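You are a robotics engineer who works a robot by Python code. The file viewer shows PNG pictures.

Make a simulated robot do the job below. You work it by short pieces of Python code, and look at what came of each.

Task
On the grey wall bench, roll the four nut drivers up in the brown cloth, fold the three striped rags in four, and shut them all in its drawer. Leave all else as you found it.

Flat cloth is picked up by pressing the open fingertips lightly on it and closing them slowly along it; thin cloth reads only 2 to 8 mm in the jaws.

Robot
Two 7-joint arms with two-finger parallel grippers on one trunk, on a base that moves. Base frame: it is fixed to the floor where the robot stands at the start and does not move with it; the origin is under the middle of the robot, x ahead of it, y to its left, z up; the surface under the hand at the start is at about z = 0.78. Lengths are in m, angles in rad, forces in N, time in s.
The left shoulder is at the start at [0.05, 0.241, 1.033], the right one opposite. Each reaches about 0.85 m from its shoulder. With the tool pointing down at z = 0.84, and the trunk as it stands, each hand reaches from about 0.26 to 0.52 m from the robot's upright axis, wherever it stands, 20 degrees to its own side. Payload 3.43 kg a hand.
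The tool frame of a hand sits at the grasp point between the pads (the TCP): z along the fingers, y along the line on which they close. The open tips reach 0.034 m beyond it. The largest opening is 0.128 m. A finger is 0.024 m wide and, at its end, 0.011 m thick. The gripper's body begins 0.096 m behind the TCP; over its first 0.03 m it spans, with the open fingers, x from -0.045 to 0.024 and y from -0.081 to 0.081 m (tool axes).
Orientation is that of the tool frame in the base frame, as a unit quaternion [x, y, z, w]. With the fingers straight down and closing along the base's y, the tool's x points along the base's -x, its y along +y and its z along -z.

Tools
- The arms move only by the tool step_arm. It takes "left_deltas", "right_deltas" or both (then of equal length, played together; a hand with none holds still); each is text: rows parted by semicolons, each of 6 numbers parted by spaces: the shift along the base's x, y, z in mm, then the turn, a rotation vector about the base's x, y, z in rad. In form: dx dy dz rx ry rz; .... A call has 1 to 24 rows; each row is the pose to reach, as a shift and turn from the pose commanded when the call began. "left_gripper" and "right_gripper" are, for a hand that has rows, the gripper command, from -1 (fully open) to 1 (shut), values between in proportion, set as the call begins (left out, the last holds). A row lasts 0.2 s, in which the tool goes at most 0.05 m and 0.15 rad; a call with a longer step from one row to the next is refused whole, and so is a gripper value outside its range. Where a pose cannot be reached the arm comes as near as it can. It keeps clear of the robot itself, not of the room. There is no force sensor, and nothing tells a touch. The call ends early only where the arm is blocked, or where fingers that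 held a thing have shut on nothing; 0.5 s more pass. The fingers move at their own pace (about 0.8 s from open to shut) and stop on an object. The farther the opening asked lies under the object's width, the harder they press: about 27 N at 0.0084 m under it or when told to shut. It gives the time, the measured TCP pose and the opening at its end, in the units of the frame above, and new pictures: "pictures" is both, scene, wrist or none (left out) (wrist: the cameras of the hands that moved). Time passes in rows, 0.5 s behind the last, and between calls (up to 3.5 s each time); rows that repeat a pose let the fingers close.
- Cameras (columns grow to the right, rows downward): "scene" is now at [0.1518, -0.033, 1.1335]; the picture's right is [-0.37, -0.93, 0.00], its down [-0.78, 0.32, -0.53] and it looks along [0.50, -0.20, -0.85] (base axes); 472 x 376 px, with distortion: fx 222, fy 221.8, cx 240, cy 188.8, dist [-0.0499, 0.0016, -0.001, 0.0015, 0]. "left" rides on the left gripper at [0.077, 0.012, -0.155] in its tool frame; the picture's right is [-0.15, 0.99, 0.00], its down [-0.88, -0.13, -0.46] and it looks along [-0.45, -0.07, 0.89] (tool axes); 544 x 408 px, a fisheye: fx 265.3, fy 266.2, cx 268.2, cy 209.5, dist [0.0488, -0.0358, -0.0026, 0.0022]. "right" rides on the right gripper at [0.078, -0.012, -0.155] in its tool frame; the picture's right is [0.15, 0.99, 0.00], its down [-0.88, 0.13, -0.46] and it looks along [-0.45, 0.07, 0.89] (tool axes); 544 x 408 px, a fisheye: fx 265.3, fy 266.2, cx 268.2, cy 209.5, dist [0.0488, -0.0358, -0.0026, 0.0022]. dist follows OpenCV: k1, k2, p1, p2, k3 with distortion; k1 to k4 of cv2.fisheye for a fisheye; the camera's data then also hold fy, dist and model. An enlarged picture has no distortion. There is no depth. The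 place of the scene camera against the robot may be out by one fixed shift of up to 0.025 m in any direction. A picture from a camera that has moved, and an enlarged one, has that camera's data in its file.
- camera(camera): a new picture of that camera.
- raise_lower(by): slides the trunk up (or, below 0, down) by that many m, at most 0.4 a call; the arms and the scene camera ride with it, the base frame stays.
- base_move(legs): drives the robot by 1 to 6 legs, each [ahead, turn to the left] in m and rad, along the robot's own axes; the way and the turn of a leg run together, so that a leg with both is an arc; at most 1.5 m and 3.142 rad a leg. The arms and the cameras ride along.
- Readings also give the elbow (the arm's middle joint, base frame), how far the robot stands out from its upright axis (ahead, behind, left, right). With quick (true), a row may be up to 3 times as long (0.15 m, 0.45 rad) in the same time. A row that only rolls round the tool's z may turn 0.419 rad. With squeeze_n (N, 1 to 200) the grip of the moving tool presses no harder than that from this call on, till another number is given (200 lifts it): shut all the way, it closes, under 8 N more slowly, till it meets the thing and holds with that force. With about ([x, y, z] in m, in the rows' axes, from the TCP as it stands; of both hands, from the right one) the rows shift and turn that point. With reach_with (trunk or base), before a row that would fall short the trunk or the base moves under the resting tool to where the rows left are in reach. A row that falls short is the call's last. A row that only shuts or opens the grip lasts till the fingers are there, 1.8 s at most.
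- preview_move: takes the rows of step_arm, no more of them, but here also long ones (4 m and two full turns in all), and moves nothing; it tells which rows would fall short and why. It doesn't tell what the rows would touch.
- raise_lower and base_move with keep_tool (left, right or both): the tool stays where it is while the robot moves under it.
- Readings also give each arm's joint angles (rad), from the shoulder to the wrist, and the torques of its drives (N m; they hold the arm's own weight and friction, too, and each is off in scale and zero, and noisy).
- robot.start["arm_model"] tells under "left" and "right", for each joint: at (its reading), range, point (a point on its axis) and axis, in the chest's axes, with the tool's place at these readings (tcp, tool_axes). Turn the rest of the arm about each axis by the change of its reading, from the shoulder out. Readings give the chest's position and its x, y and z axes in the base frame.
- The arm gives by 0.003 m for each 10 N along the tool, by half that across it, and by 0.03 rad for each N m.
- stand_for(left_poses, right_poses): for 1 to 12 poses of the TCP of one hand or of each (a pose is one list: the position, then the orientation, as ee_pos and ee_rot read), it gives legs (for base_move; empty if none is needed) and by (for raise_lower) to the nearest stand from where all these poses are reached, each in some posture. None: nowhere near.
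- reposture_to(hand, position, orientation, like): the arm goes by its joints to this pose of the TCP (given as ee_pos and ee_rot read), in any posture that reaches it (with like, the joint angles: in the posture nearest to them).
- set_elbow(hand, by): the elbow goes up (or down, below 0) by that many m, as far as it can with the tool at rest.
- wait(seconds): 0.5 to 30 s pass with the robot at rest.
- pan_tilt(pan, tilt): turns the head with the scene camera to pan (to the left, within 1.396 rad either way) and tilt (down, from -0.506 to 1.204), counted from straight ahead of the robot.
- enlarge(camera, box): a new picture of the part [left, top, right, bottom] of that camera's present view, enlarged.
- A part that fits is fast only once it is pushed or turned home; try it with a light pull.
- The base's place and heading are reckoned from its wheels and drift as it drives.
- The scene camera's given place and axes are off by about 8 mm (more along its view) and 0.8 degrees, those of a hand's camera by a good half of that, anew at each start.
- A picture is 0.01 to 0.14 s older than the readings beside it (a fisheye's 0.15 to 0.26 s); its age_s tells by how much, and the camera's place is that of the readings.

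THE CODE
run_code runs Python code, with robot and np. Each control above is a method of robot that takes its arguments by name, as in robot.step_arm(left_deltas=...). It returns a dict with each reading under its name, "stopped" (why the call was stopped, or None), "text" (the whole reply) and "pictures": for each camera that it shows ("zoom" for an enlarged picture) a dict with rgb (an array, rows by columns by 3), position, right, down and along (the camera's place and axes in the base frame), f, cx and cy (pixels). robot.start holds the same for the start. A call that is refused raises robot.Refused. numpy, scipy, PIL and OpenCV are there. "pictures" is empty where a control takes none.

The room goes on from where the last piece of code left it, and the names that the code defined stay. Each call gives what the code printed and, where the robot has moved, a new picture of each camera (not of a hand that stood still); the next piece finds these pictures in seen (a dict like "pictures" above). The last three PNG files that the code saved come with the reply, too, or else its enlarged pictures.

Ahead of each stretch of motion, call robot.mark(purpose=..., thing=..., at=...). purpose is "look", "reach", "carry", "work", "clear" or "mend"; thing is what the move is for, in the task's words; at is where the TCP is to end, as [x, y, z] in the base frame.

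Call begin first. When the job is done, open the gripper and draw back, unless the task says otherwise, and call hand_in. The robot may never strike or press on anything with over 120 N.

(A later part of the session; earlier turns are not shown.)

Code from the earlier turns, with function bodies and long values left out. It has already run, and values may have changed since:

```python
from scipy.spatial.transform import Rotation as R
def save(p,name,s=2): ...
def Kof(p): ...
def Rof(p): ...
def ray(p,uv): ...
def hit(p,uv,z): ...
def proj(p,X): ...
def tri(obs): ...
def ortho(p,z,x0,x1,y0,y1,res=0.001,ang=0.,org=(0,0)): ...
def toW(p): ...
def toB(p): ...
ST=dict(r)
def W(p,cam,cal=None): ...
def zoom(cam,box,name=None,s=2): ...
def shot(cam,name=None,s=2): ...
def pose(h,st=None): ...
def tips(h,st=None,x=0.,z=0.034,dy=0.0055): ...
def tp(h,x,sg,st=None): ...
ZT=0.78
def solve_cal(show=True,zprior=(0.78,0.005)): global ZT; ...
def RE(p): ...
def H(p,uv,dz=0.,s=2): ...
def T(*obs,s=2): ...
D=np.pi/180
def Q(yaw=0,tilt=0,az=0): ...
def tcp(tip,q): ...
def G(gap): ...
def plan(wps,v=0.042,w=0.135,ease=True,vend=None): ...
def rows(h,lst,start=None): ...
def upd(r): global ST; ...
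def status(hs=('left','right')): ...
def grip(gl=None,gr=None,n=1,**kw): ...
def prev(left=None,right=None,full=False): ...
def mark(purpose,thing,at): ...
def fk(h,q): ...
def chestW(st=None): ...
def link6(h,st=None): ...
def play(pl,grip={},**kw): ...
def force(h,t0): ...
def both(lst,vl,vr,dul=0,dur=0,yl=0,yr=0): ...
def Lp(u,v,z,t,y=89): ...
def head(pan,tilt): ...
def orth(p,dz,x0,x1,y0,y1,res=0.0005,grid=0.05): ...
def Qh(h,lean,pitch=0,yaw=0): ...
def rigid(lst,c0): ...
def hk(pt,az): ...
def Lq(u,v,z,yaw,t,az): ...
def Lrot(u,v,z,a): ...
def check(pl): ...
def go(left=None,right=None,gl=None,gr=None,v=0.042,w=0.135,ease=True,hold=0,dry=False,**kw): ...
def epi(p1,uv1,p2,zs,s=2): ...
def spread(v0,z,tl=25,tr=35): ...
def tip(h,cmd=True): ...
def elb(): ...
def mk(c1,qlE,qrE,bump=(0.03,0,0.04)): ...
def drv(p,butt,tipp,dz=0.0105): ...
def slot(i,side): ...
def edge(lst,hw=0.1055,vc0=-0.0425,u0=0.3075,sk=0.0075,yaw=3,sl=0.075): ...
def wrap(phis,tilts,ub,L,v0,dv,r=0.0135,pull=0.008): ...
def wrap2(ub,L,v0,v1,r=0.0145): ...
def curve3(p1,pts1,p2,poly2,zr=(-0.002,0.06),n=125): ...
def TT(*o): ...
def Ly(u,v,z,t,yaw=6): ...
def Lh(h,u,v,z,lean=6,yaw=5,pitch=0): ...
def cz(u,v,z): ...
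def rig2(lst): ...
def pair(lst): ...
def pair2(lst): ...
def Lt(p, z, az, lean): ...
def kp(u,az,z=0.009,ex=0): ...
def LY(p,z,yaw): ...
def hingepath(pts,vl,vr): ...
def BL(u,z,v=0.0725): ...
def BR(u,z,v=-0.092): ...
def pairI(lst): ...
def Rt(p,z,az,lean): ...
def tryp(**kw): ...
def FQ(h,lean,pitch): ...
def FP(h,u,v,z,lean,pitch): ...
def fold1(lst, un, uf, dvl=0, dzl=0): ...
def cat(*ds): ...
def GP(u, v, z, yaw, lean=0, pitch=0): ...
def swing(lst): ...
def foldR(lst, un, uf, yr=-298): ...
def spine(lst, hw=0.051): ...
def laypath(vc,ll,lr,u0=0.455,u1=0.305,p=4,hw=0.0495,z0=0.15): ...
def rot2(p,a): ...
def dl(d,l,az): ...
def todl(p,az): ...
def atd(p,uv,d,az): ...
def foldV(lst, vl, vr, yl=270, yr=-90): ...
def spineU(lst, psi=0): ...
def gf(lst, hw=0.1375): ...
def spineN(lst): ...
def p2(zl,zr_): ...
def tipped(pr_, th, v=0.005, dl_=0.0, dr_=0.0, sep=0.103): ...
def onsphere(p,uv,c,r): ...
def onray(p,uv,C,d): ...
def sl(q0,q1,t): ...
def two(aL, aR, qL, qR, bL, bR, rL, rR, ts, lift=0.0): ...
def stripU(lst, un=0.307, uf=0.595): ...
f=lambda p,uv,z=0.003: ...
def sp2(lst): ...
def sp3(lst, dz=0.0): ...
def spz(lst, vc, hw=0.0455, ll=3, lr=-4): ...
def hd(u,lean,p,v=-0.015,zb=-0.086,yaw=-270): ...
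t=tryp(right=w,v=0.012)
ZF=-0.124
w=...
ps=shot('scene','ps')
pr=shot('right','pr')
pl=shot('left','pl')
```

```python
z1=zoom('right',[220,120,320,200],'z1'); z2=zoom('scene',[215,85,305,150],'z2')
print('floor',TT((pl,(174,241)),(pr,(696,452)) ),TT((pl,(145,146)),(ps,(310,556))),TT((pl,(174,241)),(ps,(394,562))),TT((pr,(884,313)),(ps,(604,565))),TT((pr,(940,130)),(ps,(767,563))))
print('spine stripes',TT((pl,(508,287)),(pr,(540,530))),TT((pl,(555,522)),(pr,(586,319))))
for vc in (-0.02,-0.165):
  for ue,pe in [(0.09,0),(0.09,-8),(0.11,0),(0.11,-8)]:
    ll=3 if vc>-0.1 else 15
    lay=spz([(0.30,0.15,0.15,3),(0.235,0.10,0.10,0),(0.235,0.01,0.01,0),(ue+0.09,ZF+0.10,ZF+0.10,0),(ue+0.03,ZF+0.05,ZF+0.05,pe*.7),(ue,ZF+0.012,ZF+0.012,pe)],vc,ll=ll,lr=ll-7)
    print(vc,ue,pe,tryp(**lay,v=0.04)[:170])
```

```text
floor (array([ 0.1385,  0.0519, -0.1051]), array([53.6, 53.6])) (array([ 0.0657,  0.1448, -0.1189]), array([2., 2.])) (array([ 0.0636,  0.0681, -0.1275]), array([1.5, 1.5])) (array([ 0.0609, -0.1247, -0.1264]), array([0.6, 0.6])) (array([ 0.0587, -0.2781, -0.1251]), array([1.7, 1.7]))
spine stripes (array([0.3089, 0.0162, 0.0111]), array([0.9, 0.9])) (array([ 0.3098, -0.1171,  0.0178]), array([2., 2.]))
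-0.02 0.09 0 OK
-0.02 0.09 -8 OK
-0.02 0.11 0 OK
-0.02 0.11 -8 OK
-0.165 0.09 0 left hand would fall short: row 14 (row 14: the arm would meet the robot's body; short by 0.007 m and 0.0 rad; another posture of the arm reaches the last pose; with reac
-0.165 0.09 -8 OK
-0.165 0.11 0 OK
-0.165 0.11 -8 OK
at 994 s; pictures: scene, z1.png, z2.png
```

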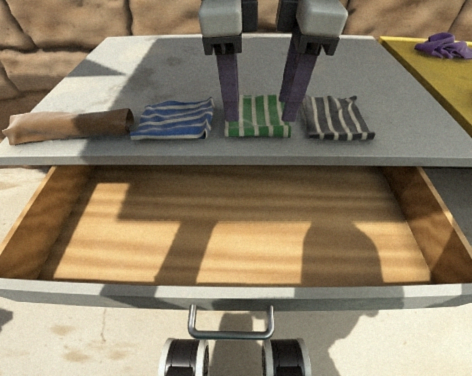

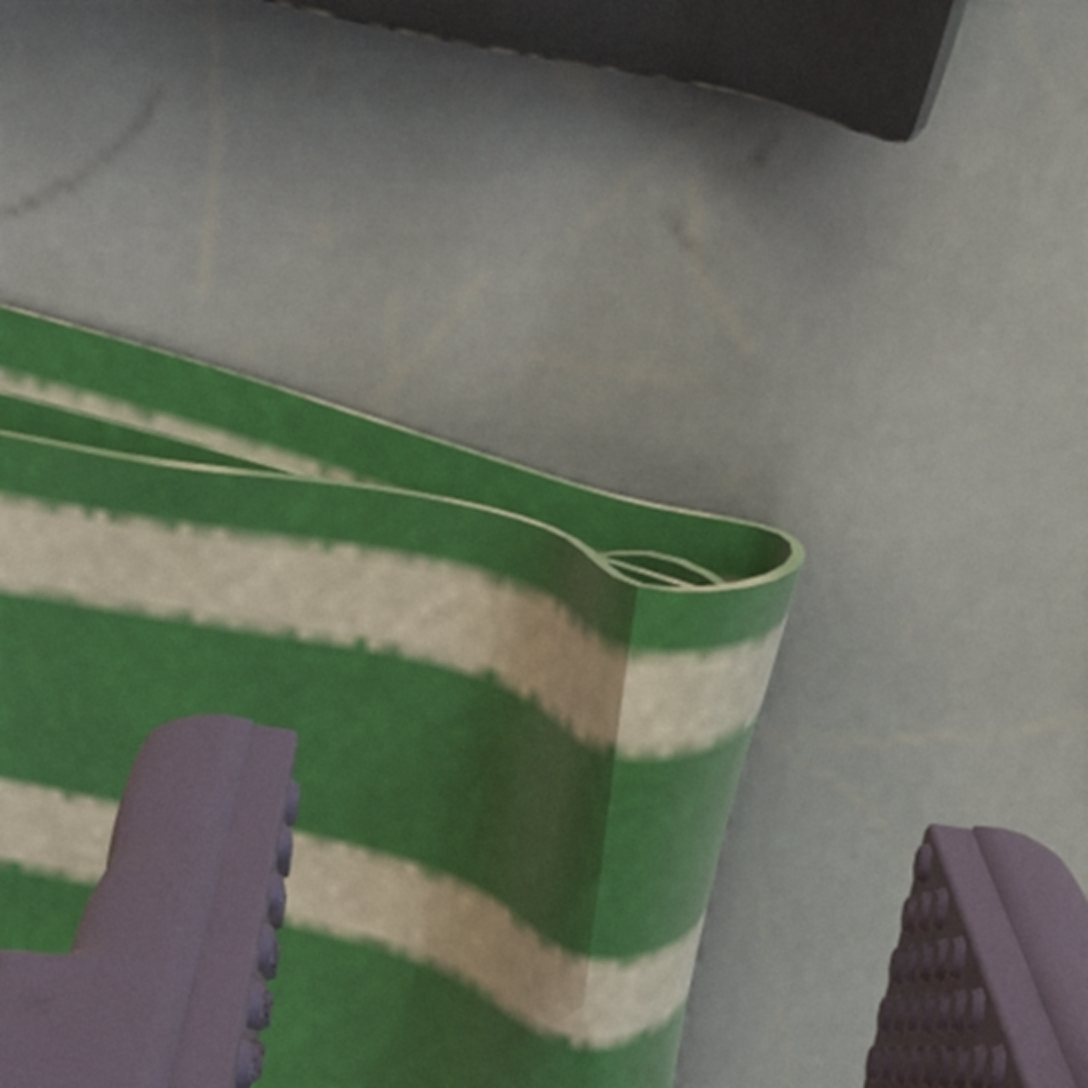

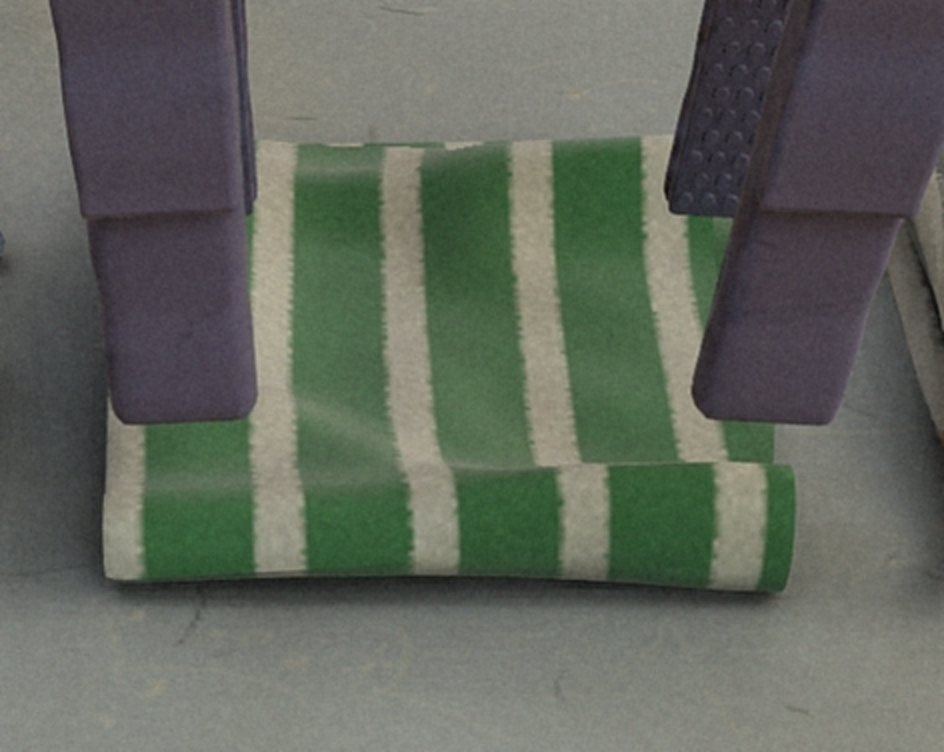

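```python
ZF=-0.126
w=spz([(0.3215,0.035,0.035,4),(0.322,0.012,0.012,4.5),(0.322,0.0048,0.0048,4.5)],-0.0455,hw=0.0485,ll=2,lr=-2)
print(tryp(**w,v=0.02))
mark('reach','green striped rag',w['left'][-1][0])
go(**w,gl=0.038,gr=0.040,v=[0.025,0.012,0.005])
status()
zl=zoom('left',[190,110,350,270],'zl'); zr=zoom('right',[190,110,350,270],'zr')
```

```text
OK
left pos [0.3197 0.0036 0.8172] err mm [ 0.3 -0.6 -0.1] rot err 0.004 gap 0.0374 q [2.098, 0.007, -2.168, 1.143, -0.869, 1.264, 2.461]
right pos [ 0.3182 -0.0956  0.8174] err mm [-1.1 -0.4  0.1] rot err 0.010 gap 0.04 q [2.175, 0.262, -2.243, 1.37, -0.904, 1.208, 2.396]
t 995.6 chest z 0.9619
at 996 s; pictures: scene, right, left, zl.png, zr.png
```

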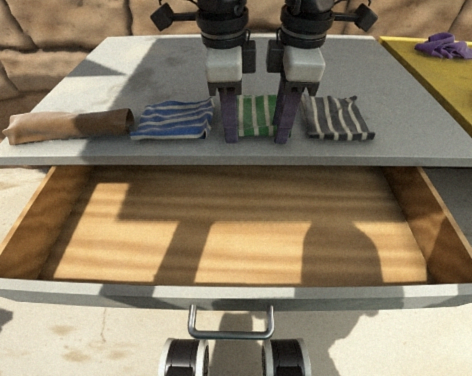

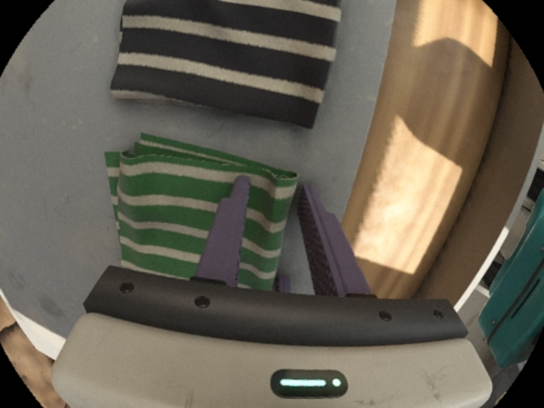

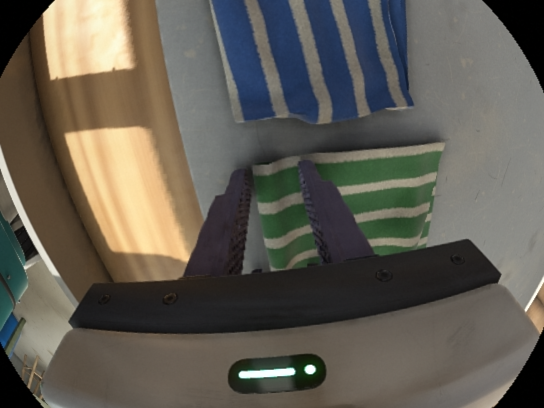

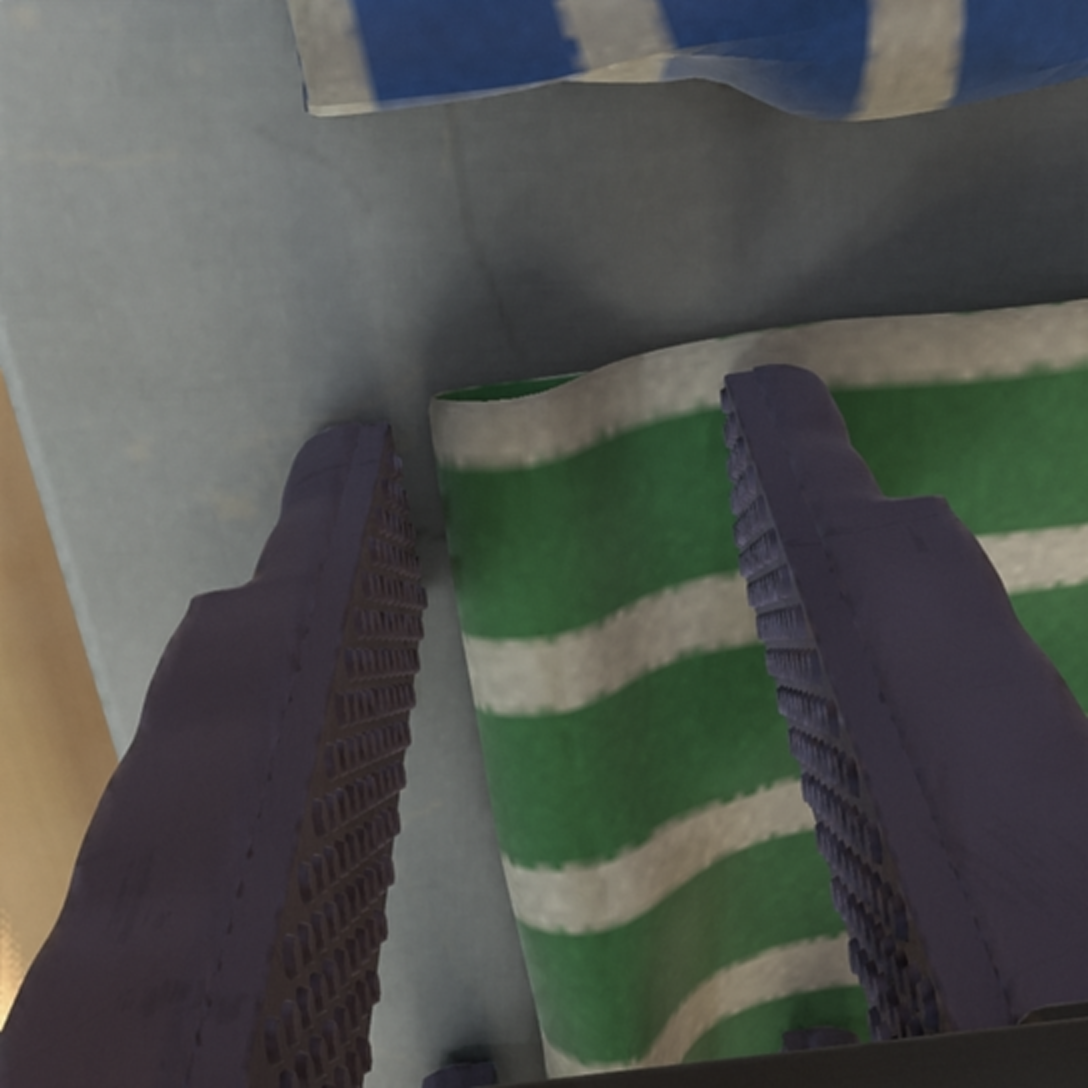

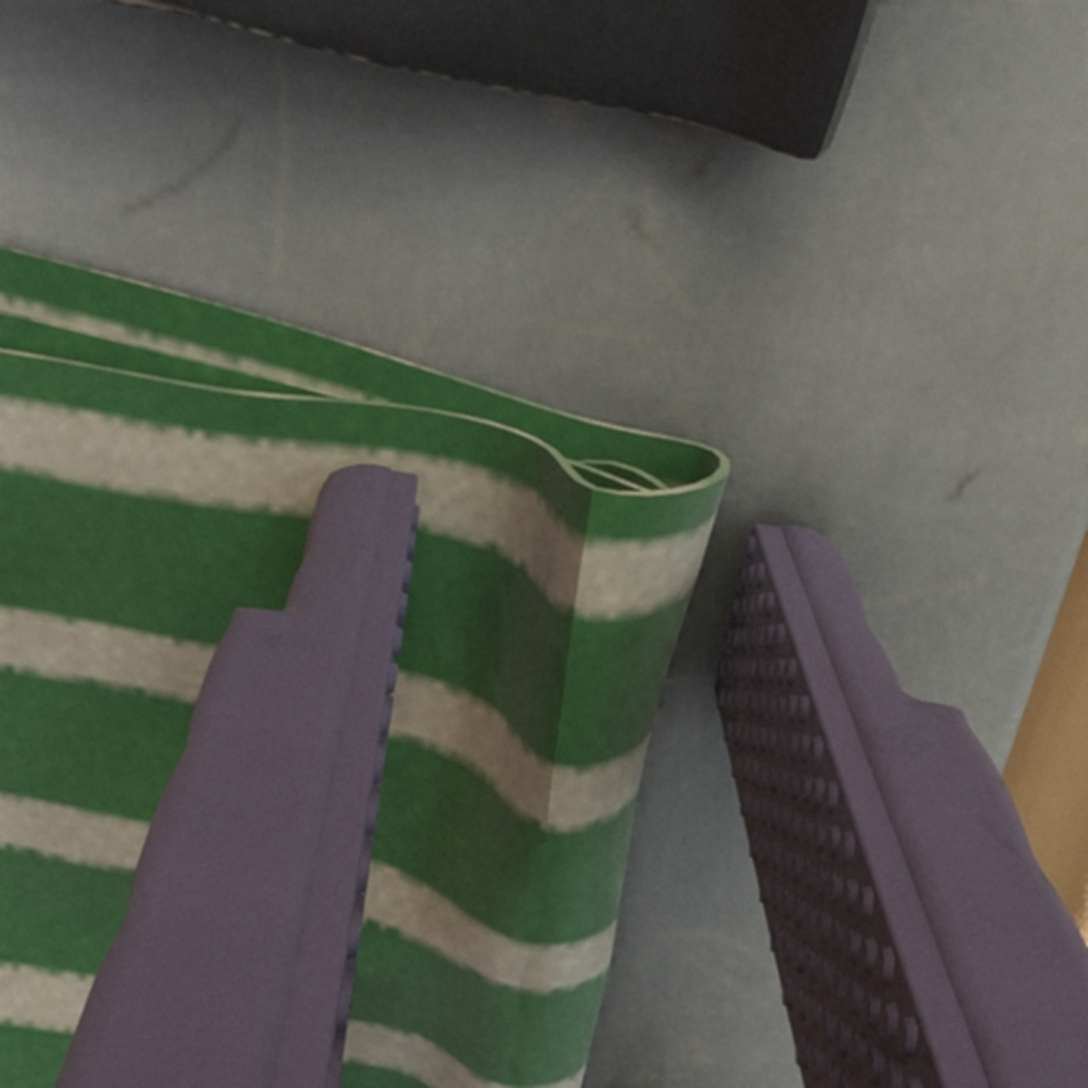

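```python
go(**spz([(0.322,0.0041,0.0041,4.5)],-0.0455,hw=0.0485,ll=2,lr=-2),v=0.004)
grip(gl=0,gr=0,squeeze_n=12,n=8); grip(gl=0,gr=0,squeeze_n=200,n=1)
status()
zl=zoom('left',[190,110,350,270],'zl'); zr=zoom('right',[190,110,350,270],'zr'); z2=zoom('scene',[215,85,305,150],'z2')
```

```text
left pos [0.3193 0.0037 0.8184] err mm [-0.  -0.5  1.8] rot err 0.007 gap 0.004 q [2.105, 0.012, -2.168, 1.157, -0.873, 1.255, 2.468]
right pos [ 0.3179 -0.0953  0.818 ] err mm [-1.5 -0.1  1.4] rot err 0.011 gap 0.0043 q [2.18, 0.265, -2.243, 1.381, -0.909, 1.197, 2.403]
t 1001.0 chest z 0.9618
at 1001 s; pictures: scene, right, left, zl.png, zr.png, z2.png
```

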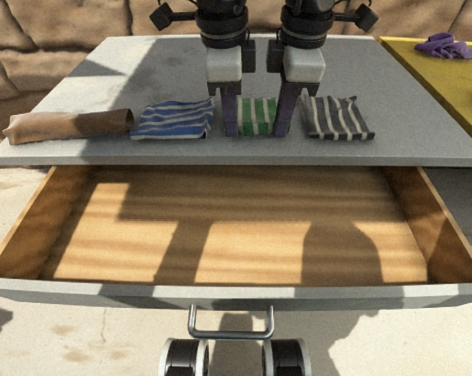

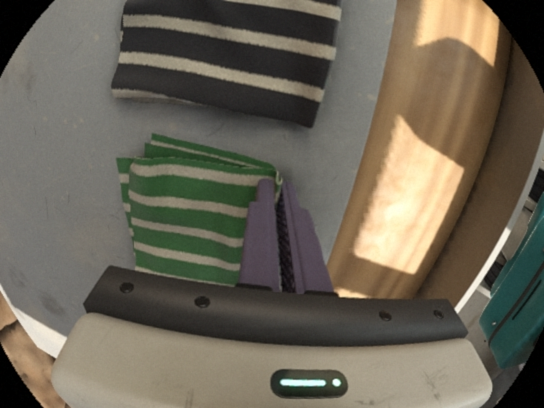

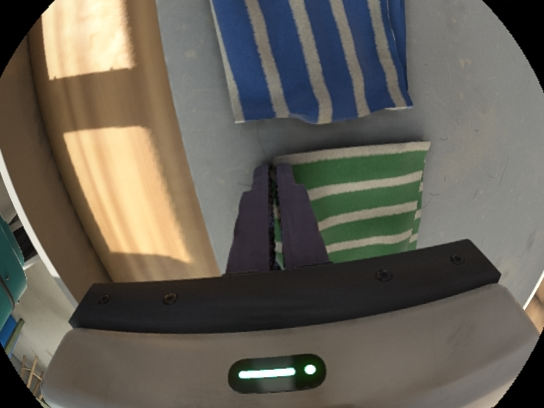

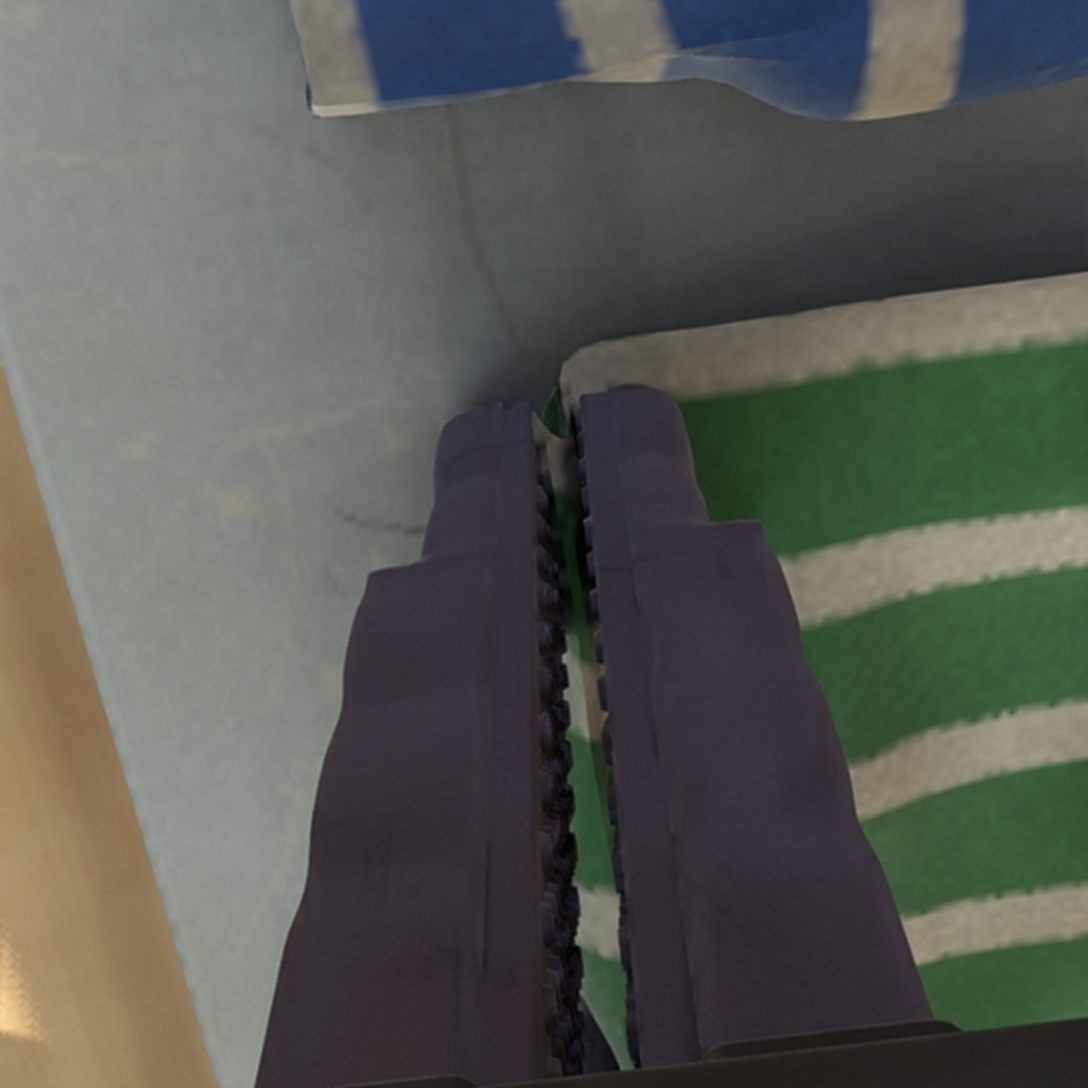

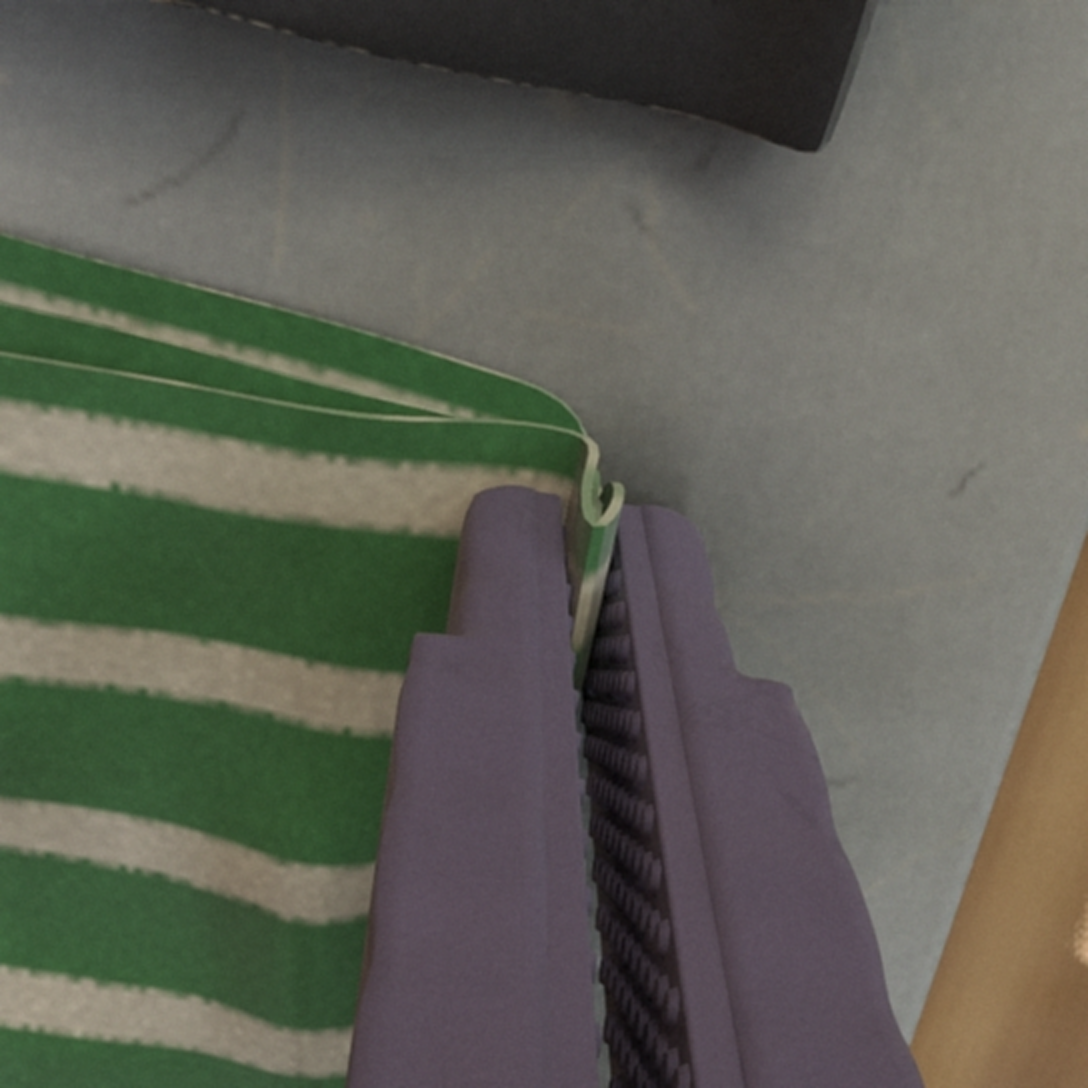

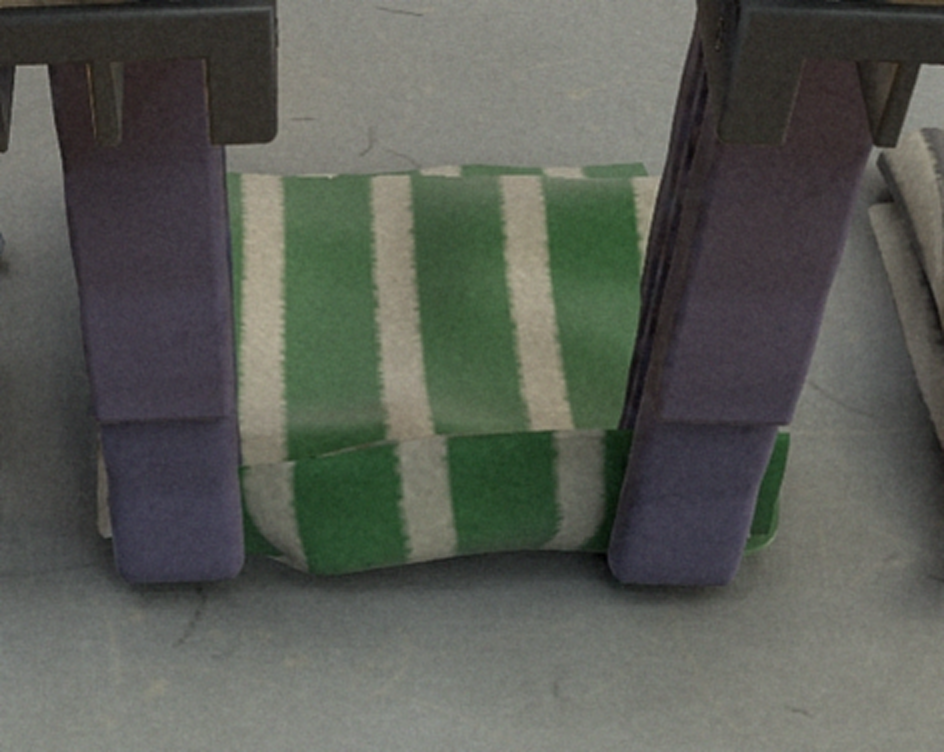

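```python
w=spz([(0.326,0.03,0.03,4.5),(0.335,0.08,0.08,4),(0.335,0.13,0.13,4),(0.30,0.155,0.155,3)],-0.0455,hw=0.0485,ll=2,lr=-2)
print(tryp(**w,v=0.025))
mark('carry','green striped rag',GP(0.10,0.03,ZF+0.012,270)[0])
go(**spz([(0.326,0.03,0.03,4.5),(0.335,0.08,0.08,4)],-0.0455,hw=0.0485,ll=2,lr=-2),v=0.022)
status()
zl=zoom('left',[150,70,410,330],'zl'); zr=zoom('right',[130,70,390,330],'zr'); z2=zoom('scene',[200,40,320,150],'z2')
```

```text
OK
left pos [0.3332 0.0038 0.8917] err mm [ 0.6 -0.3 -0.8] rot err 0.006 gap 0.004 q [2.145, -0.04, -2.107, 0.92, -0.819, 1.47, 2.36]
right pos [ 0.3312 -0.0953  0.8925] err mm [-1.4 -0.2  0. ] rot err 0.012 gap 0.0043 q [2.229, 0.227, -2.176, 1.182, -0.84, 1.401, 2.307]
t 1002.9 chest z 0.9618
at 1003 s; pictures: scene, right, left, zl.png, zr.png, z2.png
```

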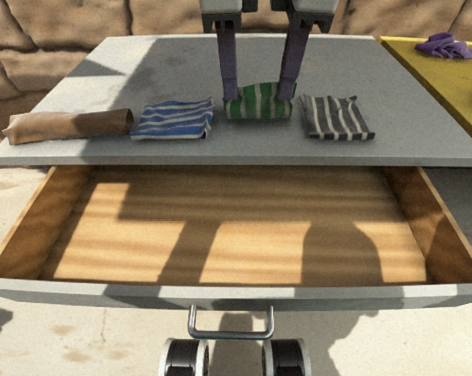

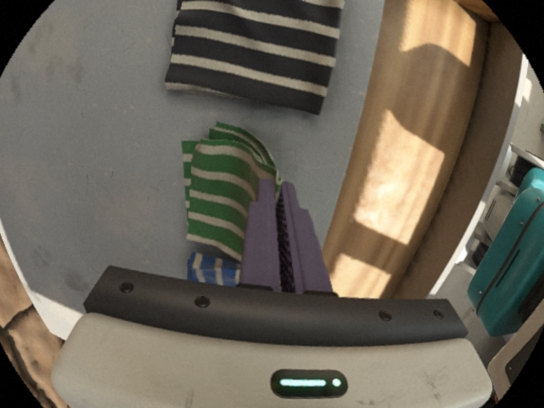

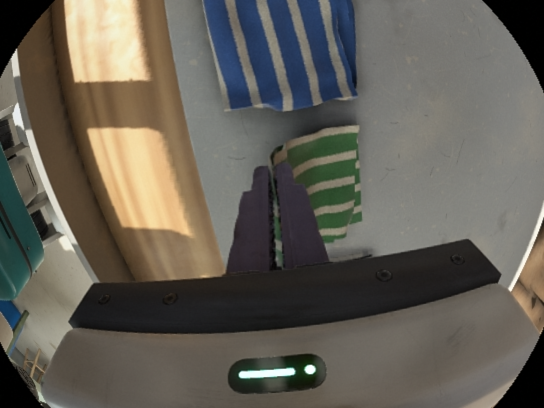

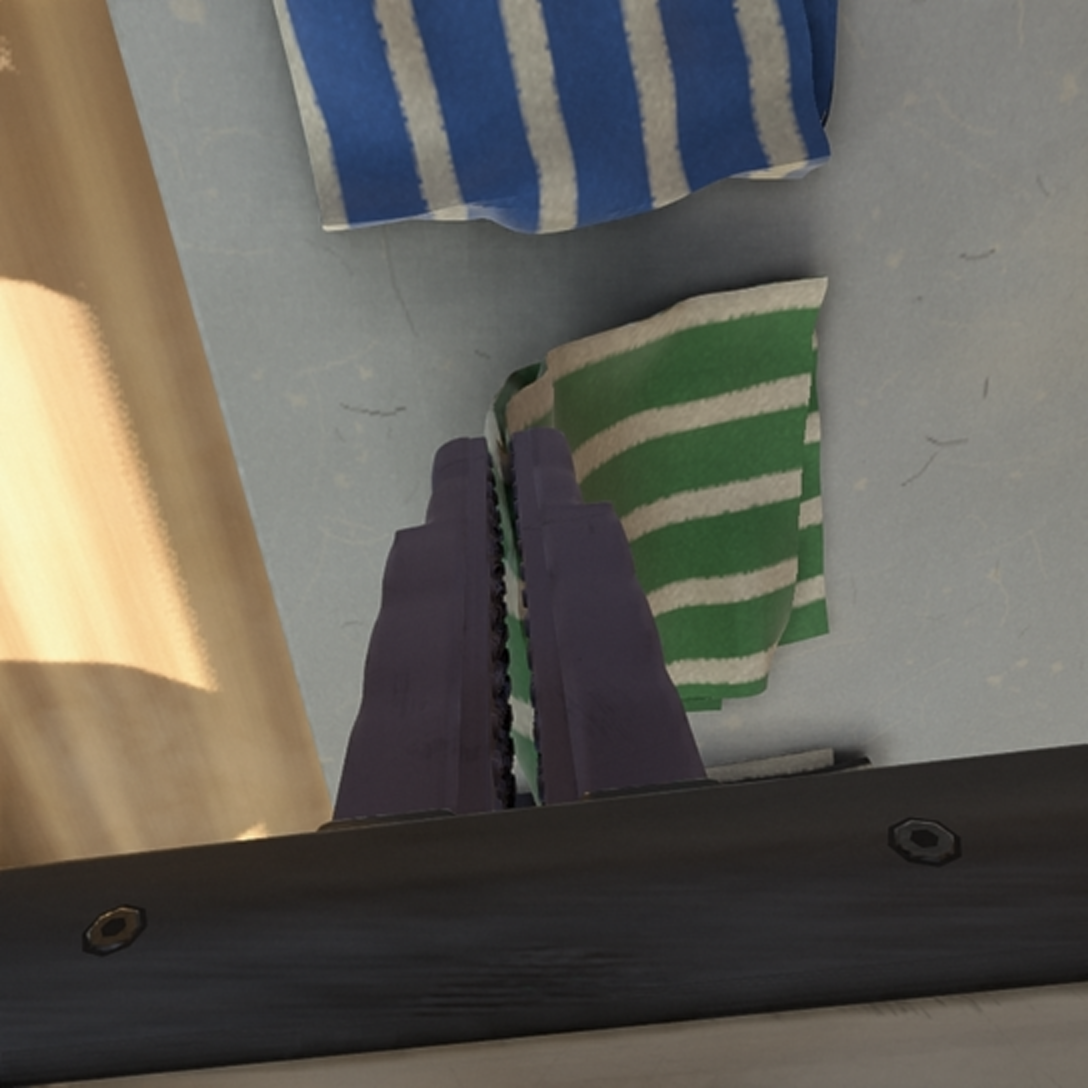

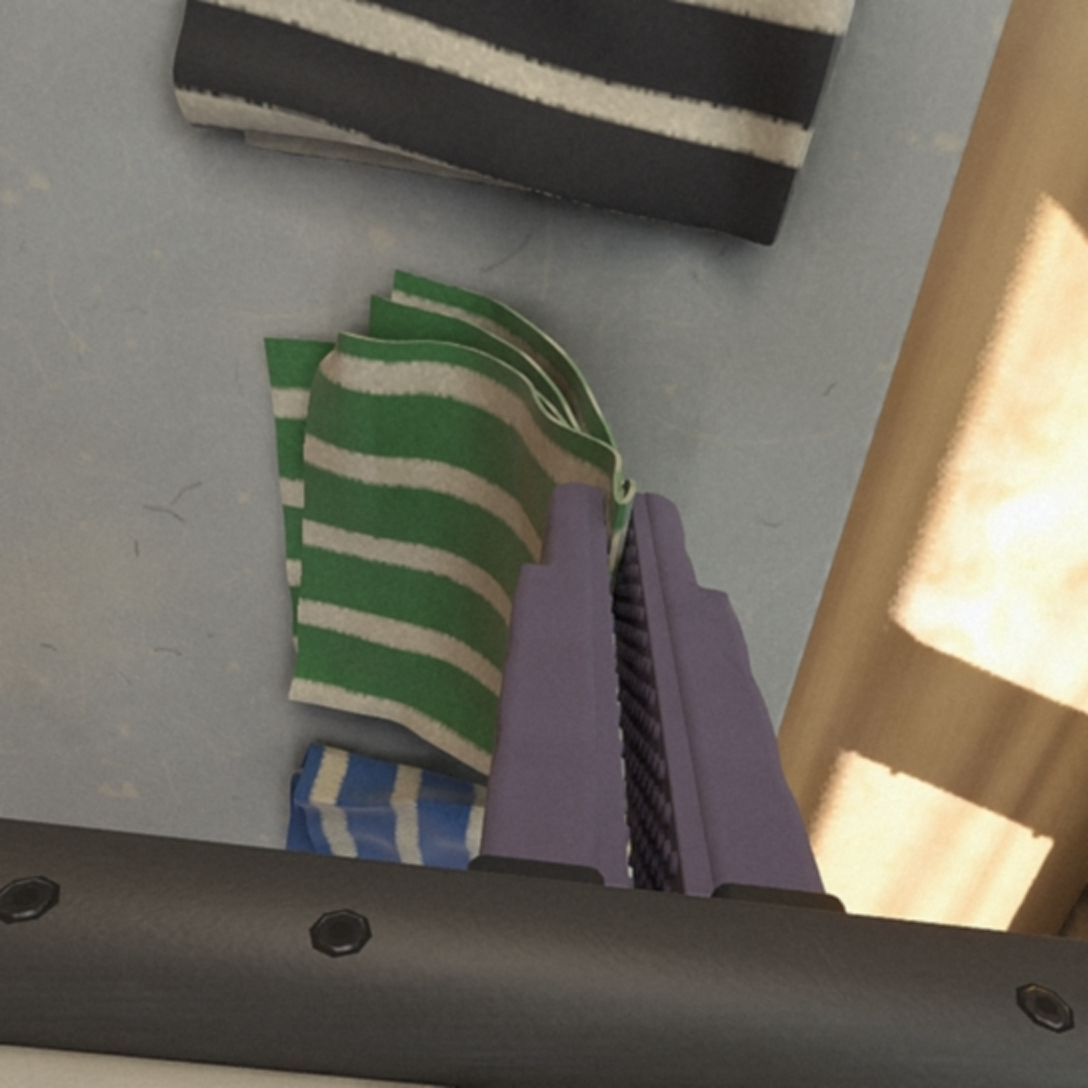

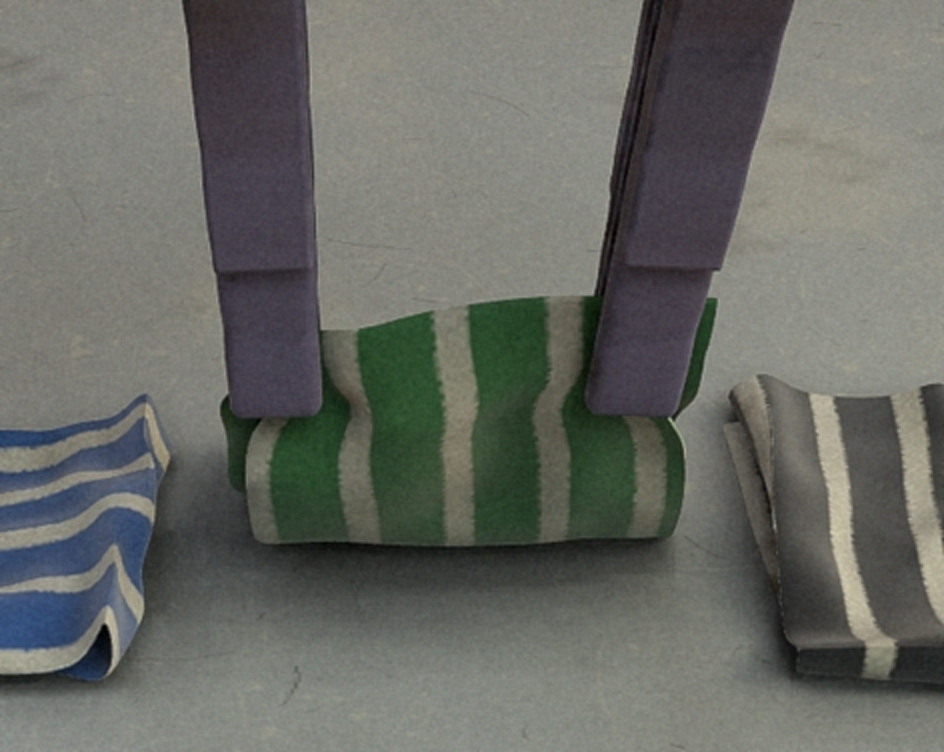

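```python
w=spz([(0.34,0.13,0.13,4),(0.325,0.165,0.165,3),(0.27,0.17,0.17,2),(0.228,0.15,0.15,1),(0.222,0.06,0.06,0)],-0.0455,hw=0.0485,ll=2,lr=-2)
for i,(dv) in enumerate([0,0.003,0.012,0.02,0.023]):
    for h in w: w[h][i]=(w[h][i][0]+[0,dv,0],w[h][i][1])
print(tryp(**w,v=0.028))
go(**w,v=0.028)
status()
robot.wait(seconds=0.5)
zl=zoom('left',[170,70,390,290],'zl'); zr=zoom('right',[170,90,390,310],'zr'); z2=zoom('scene',[180,100,330,250],'z2')
```

```text
OK
left pos [0.2232 0.0268 0.8727] err mm [ 1.2 -0.4  0.1] rot err 0.008 gap 0.004 q [2.318, 0.183, -2.096, 1.525, -0.784, 1.306, 2.613]
right pos [ 0.2216 -0.0723  0.8724] err mm [-0.4 -0.2 -0.2] rot err 0.009 gap 0.0043 q [2.37, 0.312, -2.162, 1.634, -0.791, 1.286, 2.564]
t 1006.4 chest z 0.9622
at 1007 s; pictures: scene, right, left, zl.png, zr.png, z2.png
```

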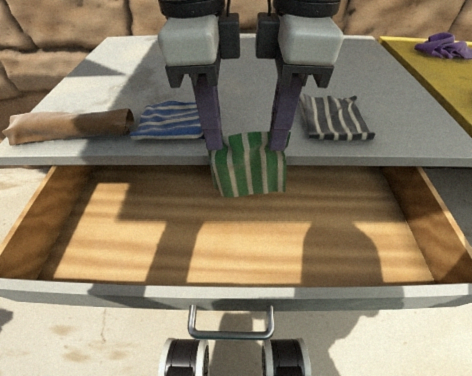

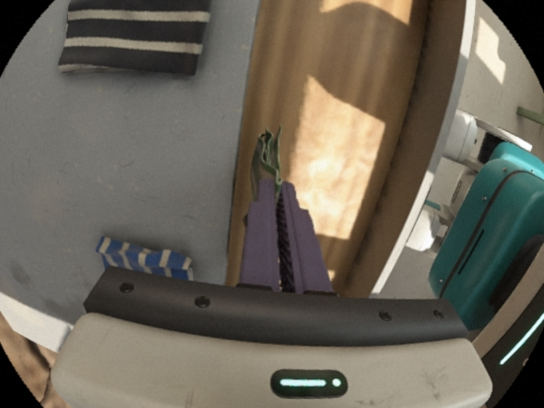

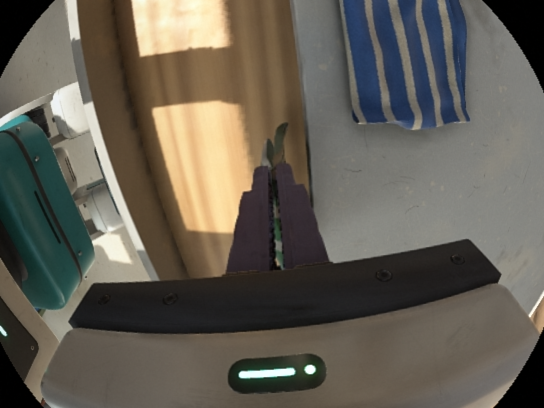

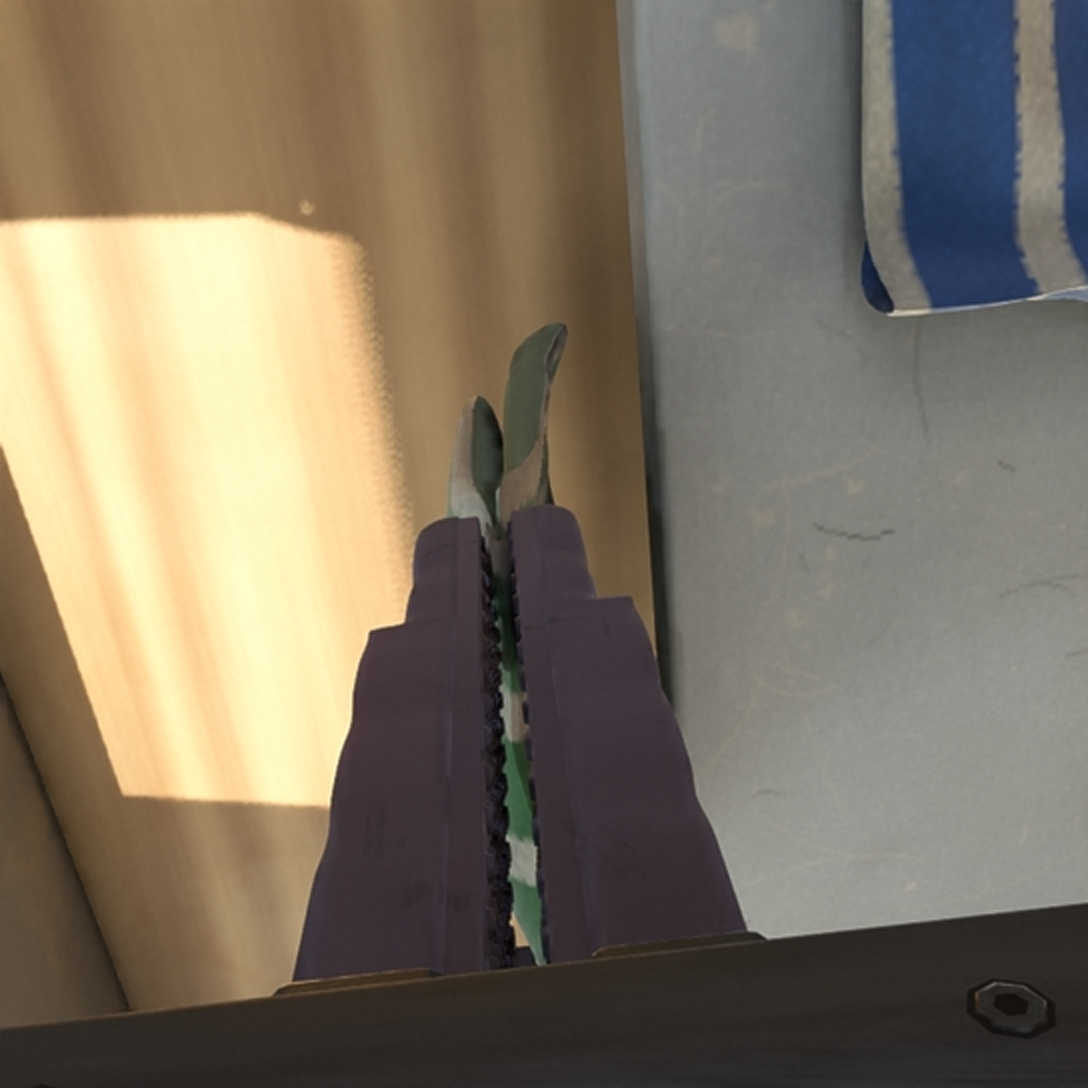

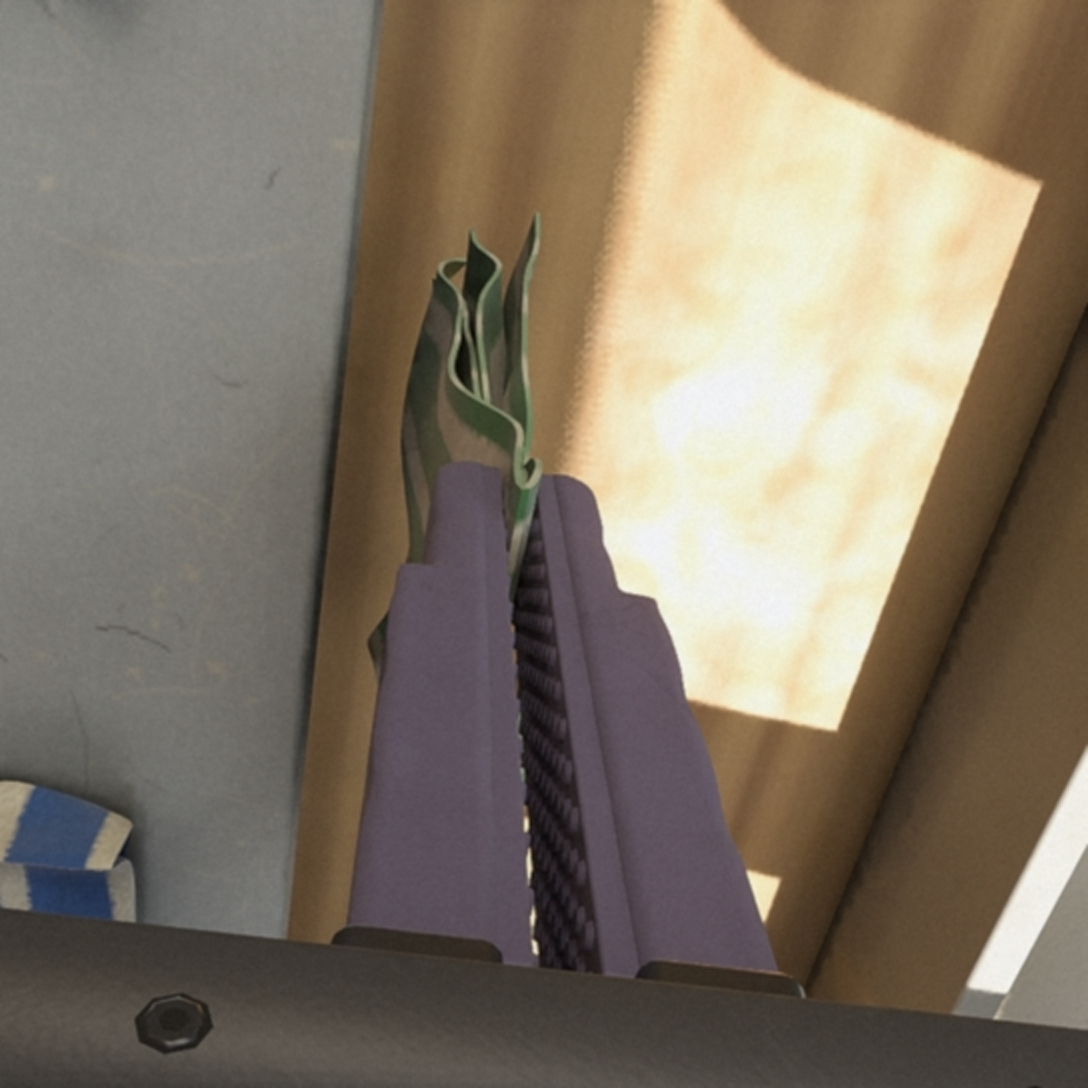

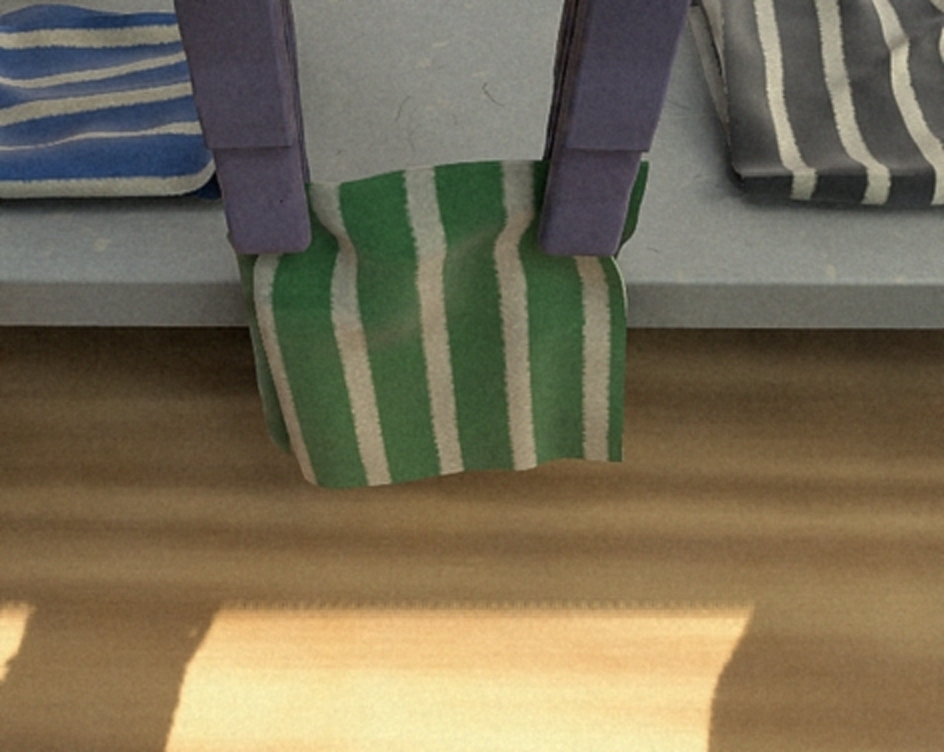

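```python
print('near fold end',TT((zl,(477,397)),(z2,(312,484))))
print('near hem corner',TT((zr,(537,214)),(z2,(623,461))))
print('far fold end',TT((zl,(558,324)),(z2,(283,452))),TT((zl,(560,324)),(zr,(368,640))))
```

```text
near fold end (array([ 0.219 ,  0.0226, -0.0774]), array([0.3, 0.3]))
near hem corner (array([ 0.2173, -0.1042, -0.0595]), array([0., 0.]))
far fold end (array([ 0.2444,  0.0371, -0.0885]), array([0.1, 0.1])) (array([ 0.2459,  0.0396, -0.0766]), array([1.7, 1.7]))
at 1007 s; pictures: none, as the robot has not moved
```

```python
def layD(ue,pe,vc,hw,ll,lr,u0=0.228,L=0.14):
    k=L/0.14
    P=[(u0,ZF+L+0.018,0),(u0-0.012,ZF+L-0.006,0),(ue+0.098*k,ZF+0.112*k,0),(ue+0.062*k,ZF+0.090*k,pe*.3),(ue+0.031*k,ZF+0.062*k,pe*.6),(ue+0.009,ZF+0.032,pe),(ue,ZF+0.0135,pe)]
    return spz([(u,z,z,p) for u,z,p in P],vc,hw=hw,ll=ll,lr=lr)
for pe in (6,3,0):
    lay=layD(0.088,pe,-0.0225,0.0485,2,-2); t=tryp(**lay,v=0.022); print(pe,t[:150])
    if t=='OK': break
go(**lay,v=0.022)
status();elb()
ps=shot('scene','ps'); zl=zoom('left',[200,70,480,350],'zl'); zr=zoom('right',[70,70,350,350],'zr')
```

```text
6 OK
left pos [0.0852 0.0272 0.6999] err mm [ 0.8 -0.   0. ] rot err 0.003 gap 0.004 q [2.566, -0.239, -2.436, 2.201, -0.796, 0.349, 3.023]
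right pos [ 0.0834 -0.0723  0.6996] err mm [-1.  -0.1 -0.3] rot err 0.009 gap 0.0043 q [2.601, -0.169, -2.553, 2.323, -0.887, 0.253, 3.025]
t 1010.1 chest z 0.9617
elbows [0.0039 0.1563 1.203 ] [ 0.0005 -0.177   1.213 ]
at 1010 s; pictures: scene, right, left, ps.png, zl.png, zr.png
```

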